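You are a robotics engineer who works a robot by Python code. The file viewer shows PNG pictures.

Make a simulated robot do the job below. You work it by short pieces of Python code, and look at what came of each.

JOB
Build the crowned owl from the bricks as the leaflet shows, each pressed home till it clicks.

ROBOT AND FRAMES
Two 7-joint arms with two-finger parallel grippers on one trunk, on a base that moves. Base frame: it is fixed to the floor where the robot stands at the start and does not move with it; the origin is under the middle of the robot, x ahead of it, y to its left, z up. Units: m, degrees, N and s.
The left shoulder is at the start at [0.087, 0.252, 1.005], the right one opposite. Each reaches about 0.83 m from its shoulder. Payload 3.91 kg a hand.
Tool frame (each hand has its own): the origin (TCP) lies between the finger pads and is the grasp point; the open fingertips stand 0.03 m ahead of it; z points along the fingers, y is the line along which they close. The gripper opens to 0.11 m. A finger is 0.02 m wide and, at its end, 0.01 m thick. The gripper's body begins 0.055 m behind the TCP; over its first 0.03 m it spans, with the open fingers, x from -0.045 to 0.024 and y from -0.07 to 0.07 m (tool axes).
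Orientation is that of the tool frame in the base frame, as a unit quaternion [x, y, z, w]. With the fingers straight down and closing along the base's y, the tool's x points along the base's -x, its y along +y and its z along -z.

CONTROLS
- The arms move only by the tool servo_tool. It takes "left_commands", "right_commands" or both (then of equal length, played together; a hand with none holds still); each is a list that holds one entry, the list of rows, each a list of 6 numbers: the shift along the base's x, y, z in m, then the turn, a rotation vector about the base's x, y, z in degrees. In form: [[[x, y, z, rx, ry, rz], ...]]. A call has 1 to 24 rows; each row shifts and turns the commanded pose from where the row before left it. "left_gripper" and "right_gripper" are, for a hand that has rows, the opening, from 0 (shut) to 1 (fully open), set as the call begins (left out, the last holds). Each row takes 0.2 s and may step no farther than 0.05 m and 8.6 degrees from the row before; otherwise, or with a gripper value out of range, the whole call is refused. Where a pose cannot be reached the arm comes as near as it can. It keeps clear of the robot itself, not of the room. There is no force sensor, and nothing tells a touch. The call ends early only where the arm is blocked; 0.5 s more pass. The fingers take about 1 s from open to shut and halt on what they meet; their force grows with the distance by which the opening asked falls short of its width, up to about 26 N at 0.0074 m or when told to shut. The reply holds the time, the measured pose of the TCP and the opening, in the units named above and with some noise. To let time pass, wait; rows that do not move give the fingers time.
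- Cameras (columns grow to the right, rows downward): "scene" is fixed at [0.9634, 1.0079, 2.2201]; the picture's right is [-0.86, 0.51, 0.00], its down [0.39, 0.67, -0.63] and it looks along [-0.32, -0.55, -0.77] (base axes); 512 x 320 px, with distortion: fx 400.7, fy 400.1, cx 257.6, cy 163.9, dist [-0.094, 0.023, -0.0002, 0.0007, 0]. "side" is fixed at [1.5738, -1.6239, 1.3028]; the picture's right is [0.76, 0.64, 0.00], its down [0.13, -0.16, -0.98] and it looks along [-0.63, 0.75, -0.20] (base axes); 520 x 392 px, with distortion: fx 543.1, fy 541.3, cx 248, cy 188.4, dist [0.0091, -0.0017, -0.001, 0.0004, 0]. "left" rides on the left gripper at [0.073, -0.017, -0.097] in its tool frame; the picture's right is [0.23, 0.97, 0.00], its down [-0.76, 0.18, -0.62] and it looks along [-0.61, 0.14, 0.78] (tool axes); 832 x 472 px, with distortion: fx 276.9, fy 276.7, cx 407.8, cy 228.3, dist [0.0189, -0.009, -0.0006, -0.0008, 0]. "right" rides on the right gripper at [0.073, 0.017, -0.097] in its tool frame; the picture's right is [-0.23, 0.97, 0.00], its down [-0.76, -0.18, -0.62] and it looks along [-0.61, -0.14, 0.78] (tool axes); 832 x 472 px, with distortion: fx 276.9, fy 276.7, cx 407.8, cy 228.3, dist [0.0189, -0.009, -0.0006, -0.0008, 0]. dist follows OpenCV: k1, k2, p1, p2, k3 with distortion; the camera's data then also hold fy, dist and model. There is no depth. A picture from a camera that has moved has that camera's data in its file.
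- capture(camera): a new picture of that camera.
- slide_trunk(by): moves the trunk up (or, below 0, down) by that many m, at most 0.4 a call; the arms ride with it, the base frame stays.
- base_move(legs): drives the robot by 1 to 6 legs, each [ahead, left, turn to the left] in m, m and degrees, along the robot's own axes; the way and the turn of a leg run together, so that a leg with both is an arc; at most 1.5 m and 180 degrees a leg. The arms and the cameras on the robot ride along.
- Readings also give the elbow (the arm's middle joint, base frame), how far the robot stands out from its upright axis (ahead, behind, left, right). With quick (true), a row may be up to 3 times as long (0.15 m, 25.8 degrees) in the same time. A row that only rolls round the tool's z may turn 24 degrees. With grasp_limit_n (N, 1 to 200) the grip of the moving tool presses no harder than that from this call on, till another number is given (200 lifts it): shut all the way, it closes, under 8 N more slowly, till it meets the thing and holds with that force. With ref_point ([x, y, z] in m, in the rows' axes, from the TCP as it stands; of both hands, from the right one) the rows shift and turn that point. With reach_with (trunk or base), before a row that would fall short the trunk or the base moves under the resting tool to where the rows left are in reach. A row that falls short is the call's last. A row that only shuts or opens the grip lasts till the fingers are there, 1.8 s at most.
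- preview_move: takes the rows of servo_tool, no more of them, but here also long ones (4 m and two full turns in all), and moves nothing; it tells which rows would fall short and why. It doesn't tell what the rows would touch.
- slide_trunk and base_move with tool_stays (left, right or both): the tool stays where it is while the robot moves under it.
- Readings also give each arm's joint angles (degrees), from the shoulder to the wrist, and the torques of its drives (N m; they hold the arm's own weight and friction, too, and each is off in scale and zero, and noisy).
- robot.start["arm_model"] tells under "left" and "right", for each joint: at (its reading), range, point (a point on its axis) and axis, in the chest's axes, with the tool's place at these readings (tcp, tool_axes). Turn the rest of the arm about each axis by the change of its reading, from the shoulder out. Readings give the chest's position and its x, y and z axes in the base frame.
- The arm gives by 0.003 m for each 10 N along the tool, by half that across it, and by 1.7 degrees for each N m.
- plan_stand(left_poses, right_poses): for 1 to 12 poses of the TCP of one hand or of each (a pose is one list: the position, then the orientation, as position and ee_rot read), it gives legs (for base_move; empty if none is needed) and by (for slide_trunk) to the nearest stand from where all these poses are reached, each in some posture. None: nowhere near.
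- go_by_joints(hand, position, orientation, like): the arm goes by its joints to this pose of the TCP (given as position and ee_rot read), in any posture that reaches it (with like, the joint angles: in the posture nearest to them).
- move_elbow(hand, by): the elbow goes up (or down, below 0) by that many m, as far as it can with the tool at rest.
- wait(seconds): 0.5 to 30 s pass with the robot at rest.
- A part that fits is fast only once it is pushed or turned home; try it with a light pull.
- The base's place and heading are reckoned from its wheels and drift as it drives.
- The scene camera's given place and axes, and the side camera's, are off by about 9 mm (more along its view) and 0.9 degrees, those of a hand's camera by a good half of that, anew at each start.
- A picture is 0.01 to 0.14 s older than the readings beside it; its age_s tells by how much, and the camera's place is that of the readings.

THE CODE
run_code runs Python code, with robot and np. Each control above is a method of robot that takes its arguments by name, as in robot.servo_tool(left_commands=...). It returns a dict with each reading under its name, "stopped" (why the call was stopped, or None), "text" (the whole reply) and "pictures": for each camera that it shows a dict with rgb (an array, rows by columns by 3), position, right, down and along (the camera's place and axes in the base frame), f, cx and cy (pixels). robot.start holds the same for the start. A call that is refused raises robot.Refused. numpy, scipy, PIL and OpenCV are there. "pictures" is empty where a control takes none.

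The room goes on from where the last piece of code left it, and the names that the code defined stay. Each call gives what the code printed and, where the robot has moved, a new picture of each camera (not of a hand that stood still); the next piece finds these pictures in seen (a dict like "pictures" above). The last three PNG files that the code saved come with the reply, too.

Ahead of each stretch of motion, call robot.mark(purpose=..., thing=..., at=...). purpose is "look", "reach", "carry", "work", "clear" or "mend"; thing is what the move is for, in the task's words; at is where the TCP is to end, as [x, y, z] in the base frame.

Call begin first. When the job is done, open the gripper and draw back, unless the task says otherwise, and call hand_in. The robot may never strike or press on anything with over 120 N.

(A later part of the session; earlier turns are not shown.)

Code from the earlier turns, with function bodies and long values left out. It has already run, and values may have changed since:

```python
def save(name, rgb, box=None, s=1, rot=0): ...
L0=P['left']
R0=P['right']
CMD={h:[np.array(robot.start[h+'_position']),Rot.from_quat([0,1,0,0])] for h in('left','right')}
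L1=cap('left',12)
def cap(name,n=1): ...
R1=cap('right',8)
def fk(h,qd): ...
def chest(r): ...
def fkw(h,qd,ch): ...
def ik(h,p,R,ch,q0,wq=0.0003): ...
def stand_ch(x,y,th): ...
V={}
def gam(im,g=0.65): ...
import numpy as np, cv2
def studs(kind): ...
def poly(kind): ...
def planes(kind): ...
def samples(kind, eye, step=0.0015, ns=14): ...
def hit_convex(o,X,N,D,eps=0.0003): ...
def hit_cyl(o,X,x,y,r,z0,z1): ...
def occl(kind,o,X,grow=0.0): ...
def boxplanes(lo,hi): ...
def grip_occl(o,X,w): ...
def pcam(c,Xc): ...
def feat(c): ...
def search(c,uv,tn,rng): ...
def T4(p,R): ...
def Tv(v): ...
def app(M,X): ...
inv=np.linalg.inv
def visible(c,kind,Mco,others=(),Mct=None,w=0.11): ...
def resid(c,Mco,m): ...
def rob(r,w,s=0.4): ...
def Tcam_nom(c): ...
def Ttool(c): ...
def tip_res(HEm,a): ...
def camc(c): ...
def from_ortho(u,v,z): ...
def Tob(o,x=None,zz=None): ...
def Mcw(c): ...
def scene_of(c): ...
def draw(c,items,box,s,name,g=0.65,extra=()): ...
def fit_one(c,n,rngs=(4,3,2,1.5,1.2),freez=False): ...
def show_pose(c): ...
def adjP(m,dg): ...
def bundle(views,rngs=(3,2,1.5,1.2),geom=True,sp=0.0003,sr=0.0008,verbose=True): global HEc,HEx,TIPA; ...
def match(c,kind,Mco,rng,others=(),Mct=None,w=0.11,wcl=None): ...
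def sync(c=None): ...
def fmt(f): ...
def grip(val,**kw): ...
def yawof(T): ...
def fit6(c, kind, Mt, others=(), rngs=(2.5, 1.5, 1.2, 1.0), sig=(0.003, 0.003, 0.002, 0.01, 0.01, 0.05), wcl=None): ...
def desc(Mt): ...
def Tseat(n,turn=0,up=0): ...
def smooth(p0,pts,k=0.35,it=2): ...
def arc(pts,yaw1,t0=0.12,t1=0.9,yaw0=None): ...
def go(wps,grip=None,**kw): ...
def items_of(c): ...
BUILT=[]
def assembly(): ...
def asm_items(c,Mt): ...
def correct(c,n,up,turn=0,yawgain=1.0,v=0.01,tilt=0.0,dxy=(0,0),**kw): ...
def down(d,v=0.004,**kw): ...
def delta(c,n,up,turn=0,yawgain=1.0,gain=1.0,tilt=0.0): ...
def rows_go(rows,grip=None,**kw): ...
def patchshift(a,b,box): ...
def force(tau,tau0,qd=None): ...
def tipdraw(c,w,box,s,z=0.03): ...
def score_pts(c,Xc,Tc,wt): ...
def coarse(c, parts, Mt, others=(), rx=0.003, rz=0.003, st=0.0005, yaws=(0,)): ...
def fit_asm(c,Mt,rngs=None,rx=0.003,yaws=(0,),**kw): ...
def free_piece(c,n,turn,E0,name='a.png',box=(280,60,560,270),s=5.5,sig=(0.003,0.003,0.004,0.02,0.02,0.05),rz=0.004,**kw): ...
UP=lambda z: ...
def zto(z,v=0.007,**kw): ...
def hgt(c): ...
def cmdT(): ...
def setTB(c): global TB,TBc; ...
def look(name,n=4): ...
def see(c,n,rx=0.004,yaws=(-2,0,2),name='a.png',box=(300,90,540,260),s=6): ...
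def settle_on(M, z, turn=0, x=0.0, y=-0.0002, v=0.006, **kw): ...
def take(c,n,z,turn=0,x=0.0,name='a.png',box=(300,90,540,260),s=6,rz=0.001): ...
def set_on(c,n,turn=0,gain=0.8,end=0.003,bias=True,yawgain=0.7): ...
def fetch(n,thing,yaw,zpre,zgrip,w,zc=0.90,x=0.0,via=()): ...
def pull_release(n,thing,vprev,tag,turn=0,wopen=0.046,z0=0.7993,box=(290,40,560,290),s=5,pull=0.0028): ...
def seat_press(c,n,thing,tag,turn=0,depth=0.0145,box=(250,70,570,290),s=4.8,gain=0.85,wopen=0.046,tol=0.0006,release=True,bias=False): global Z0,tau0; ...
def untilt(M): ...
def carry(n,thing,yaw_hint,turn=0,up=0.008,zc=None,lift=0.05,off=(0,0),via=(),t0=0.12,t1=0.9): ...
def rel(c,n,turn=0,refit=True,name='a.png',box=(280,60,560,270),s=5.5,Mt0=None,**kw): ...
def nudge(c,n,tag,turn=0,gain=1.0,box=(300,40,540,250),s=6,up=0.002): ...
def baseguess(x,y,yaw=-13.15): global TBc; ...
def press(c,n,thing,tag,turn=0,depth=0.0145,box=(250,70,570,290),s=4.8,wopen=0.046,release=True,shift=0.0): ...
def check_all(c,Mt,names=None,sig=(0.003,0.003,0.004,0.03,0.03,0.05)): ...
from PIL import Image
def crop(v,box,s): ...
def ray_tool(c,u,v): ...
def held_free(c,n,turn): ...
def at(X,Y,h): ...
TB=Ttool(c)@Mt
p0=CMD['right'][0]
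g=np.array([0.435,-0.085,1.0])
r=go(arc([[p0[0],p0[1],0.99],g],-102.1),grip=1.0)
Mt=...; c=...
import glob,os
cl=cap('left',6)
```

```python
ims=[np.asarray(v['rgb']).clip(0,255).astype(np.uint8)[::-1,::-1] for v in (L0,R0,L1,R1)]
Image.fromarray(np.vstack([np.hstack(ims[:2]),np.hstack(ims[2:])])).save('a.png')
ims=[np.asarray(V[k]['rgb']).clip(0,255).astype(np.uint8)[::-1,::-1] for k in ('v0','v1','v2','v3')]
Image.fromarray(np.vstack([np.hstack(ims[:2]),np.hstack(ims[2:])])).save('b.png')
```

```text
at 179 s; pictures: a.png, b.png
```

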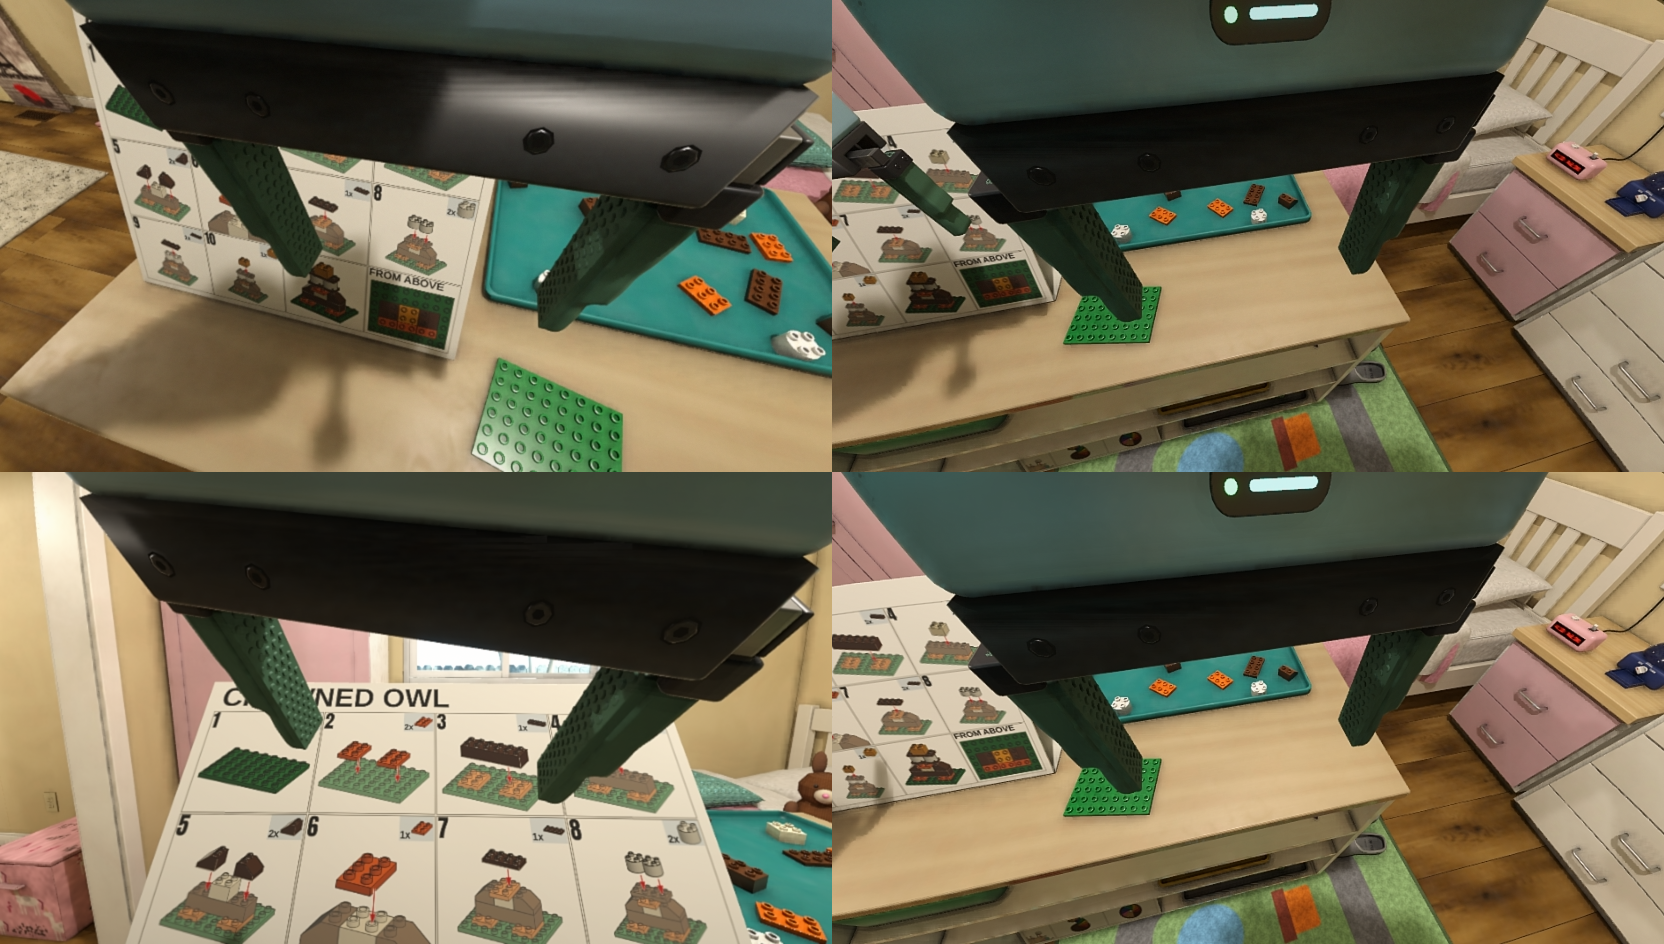

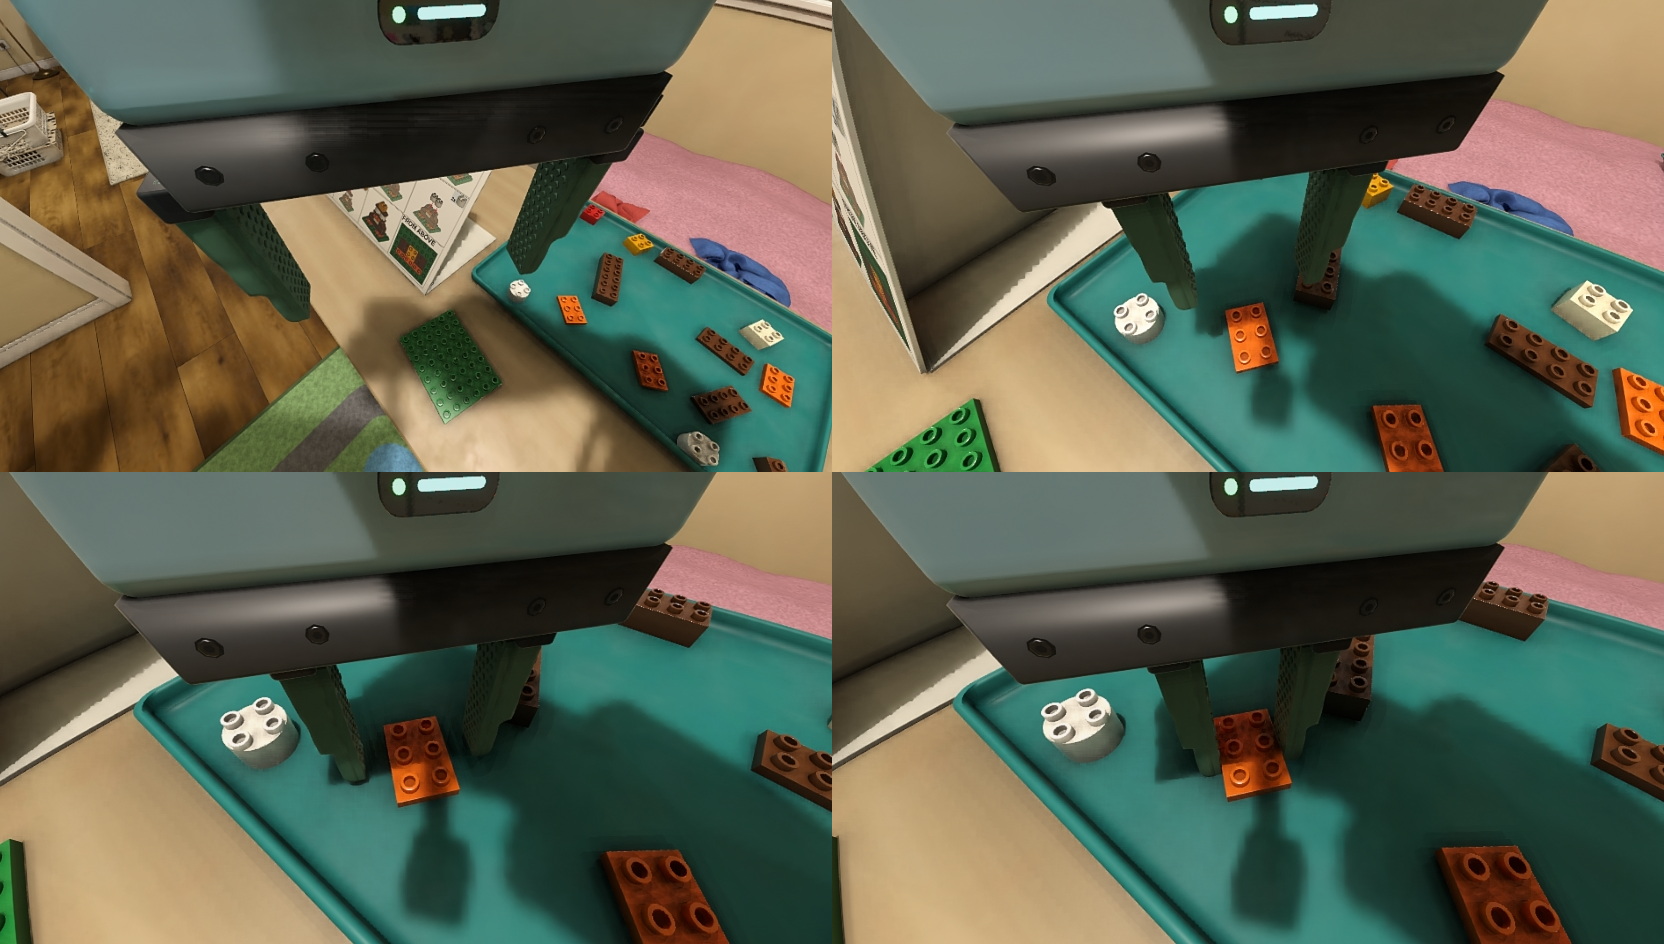

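Request:
hand_in()

```text
Handed in.
```

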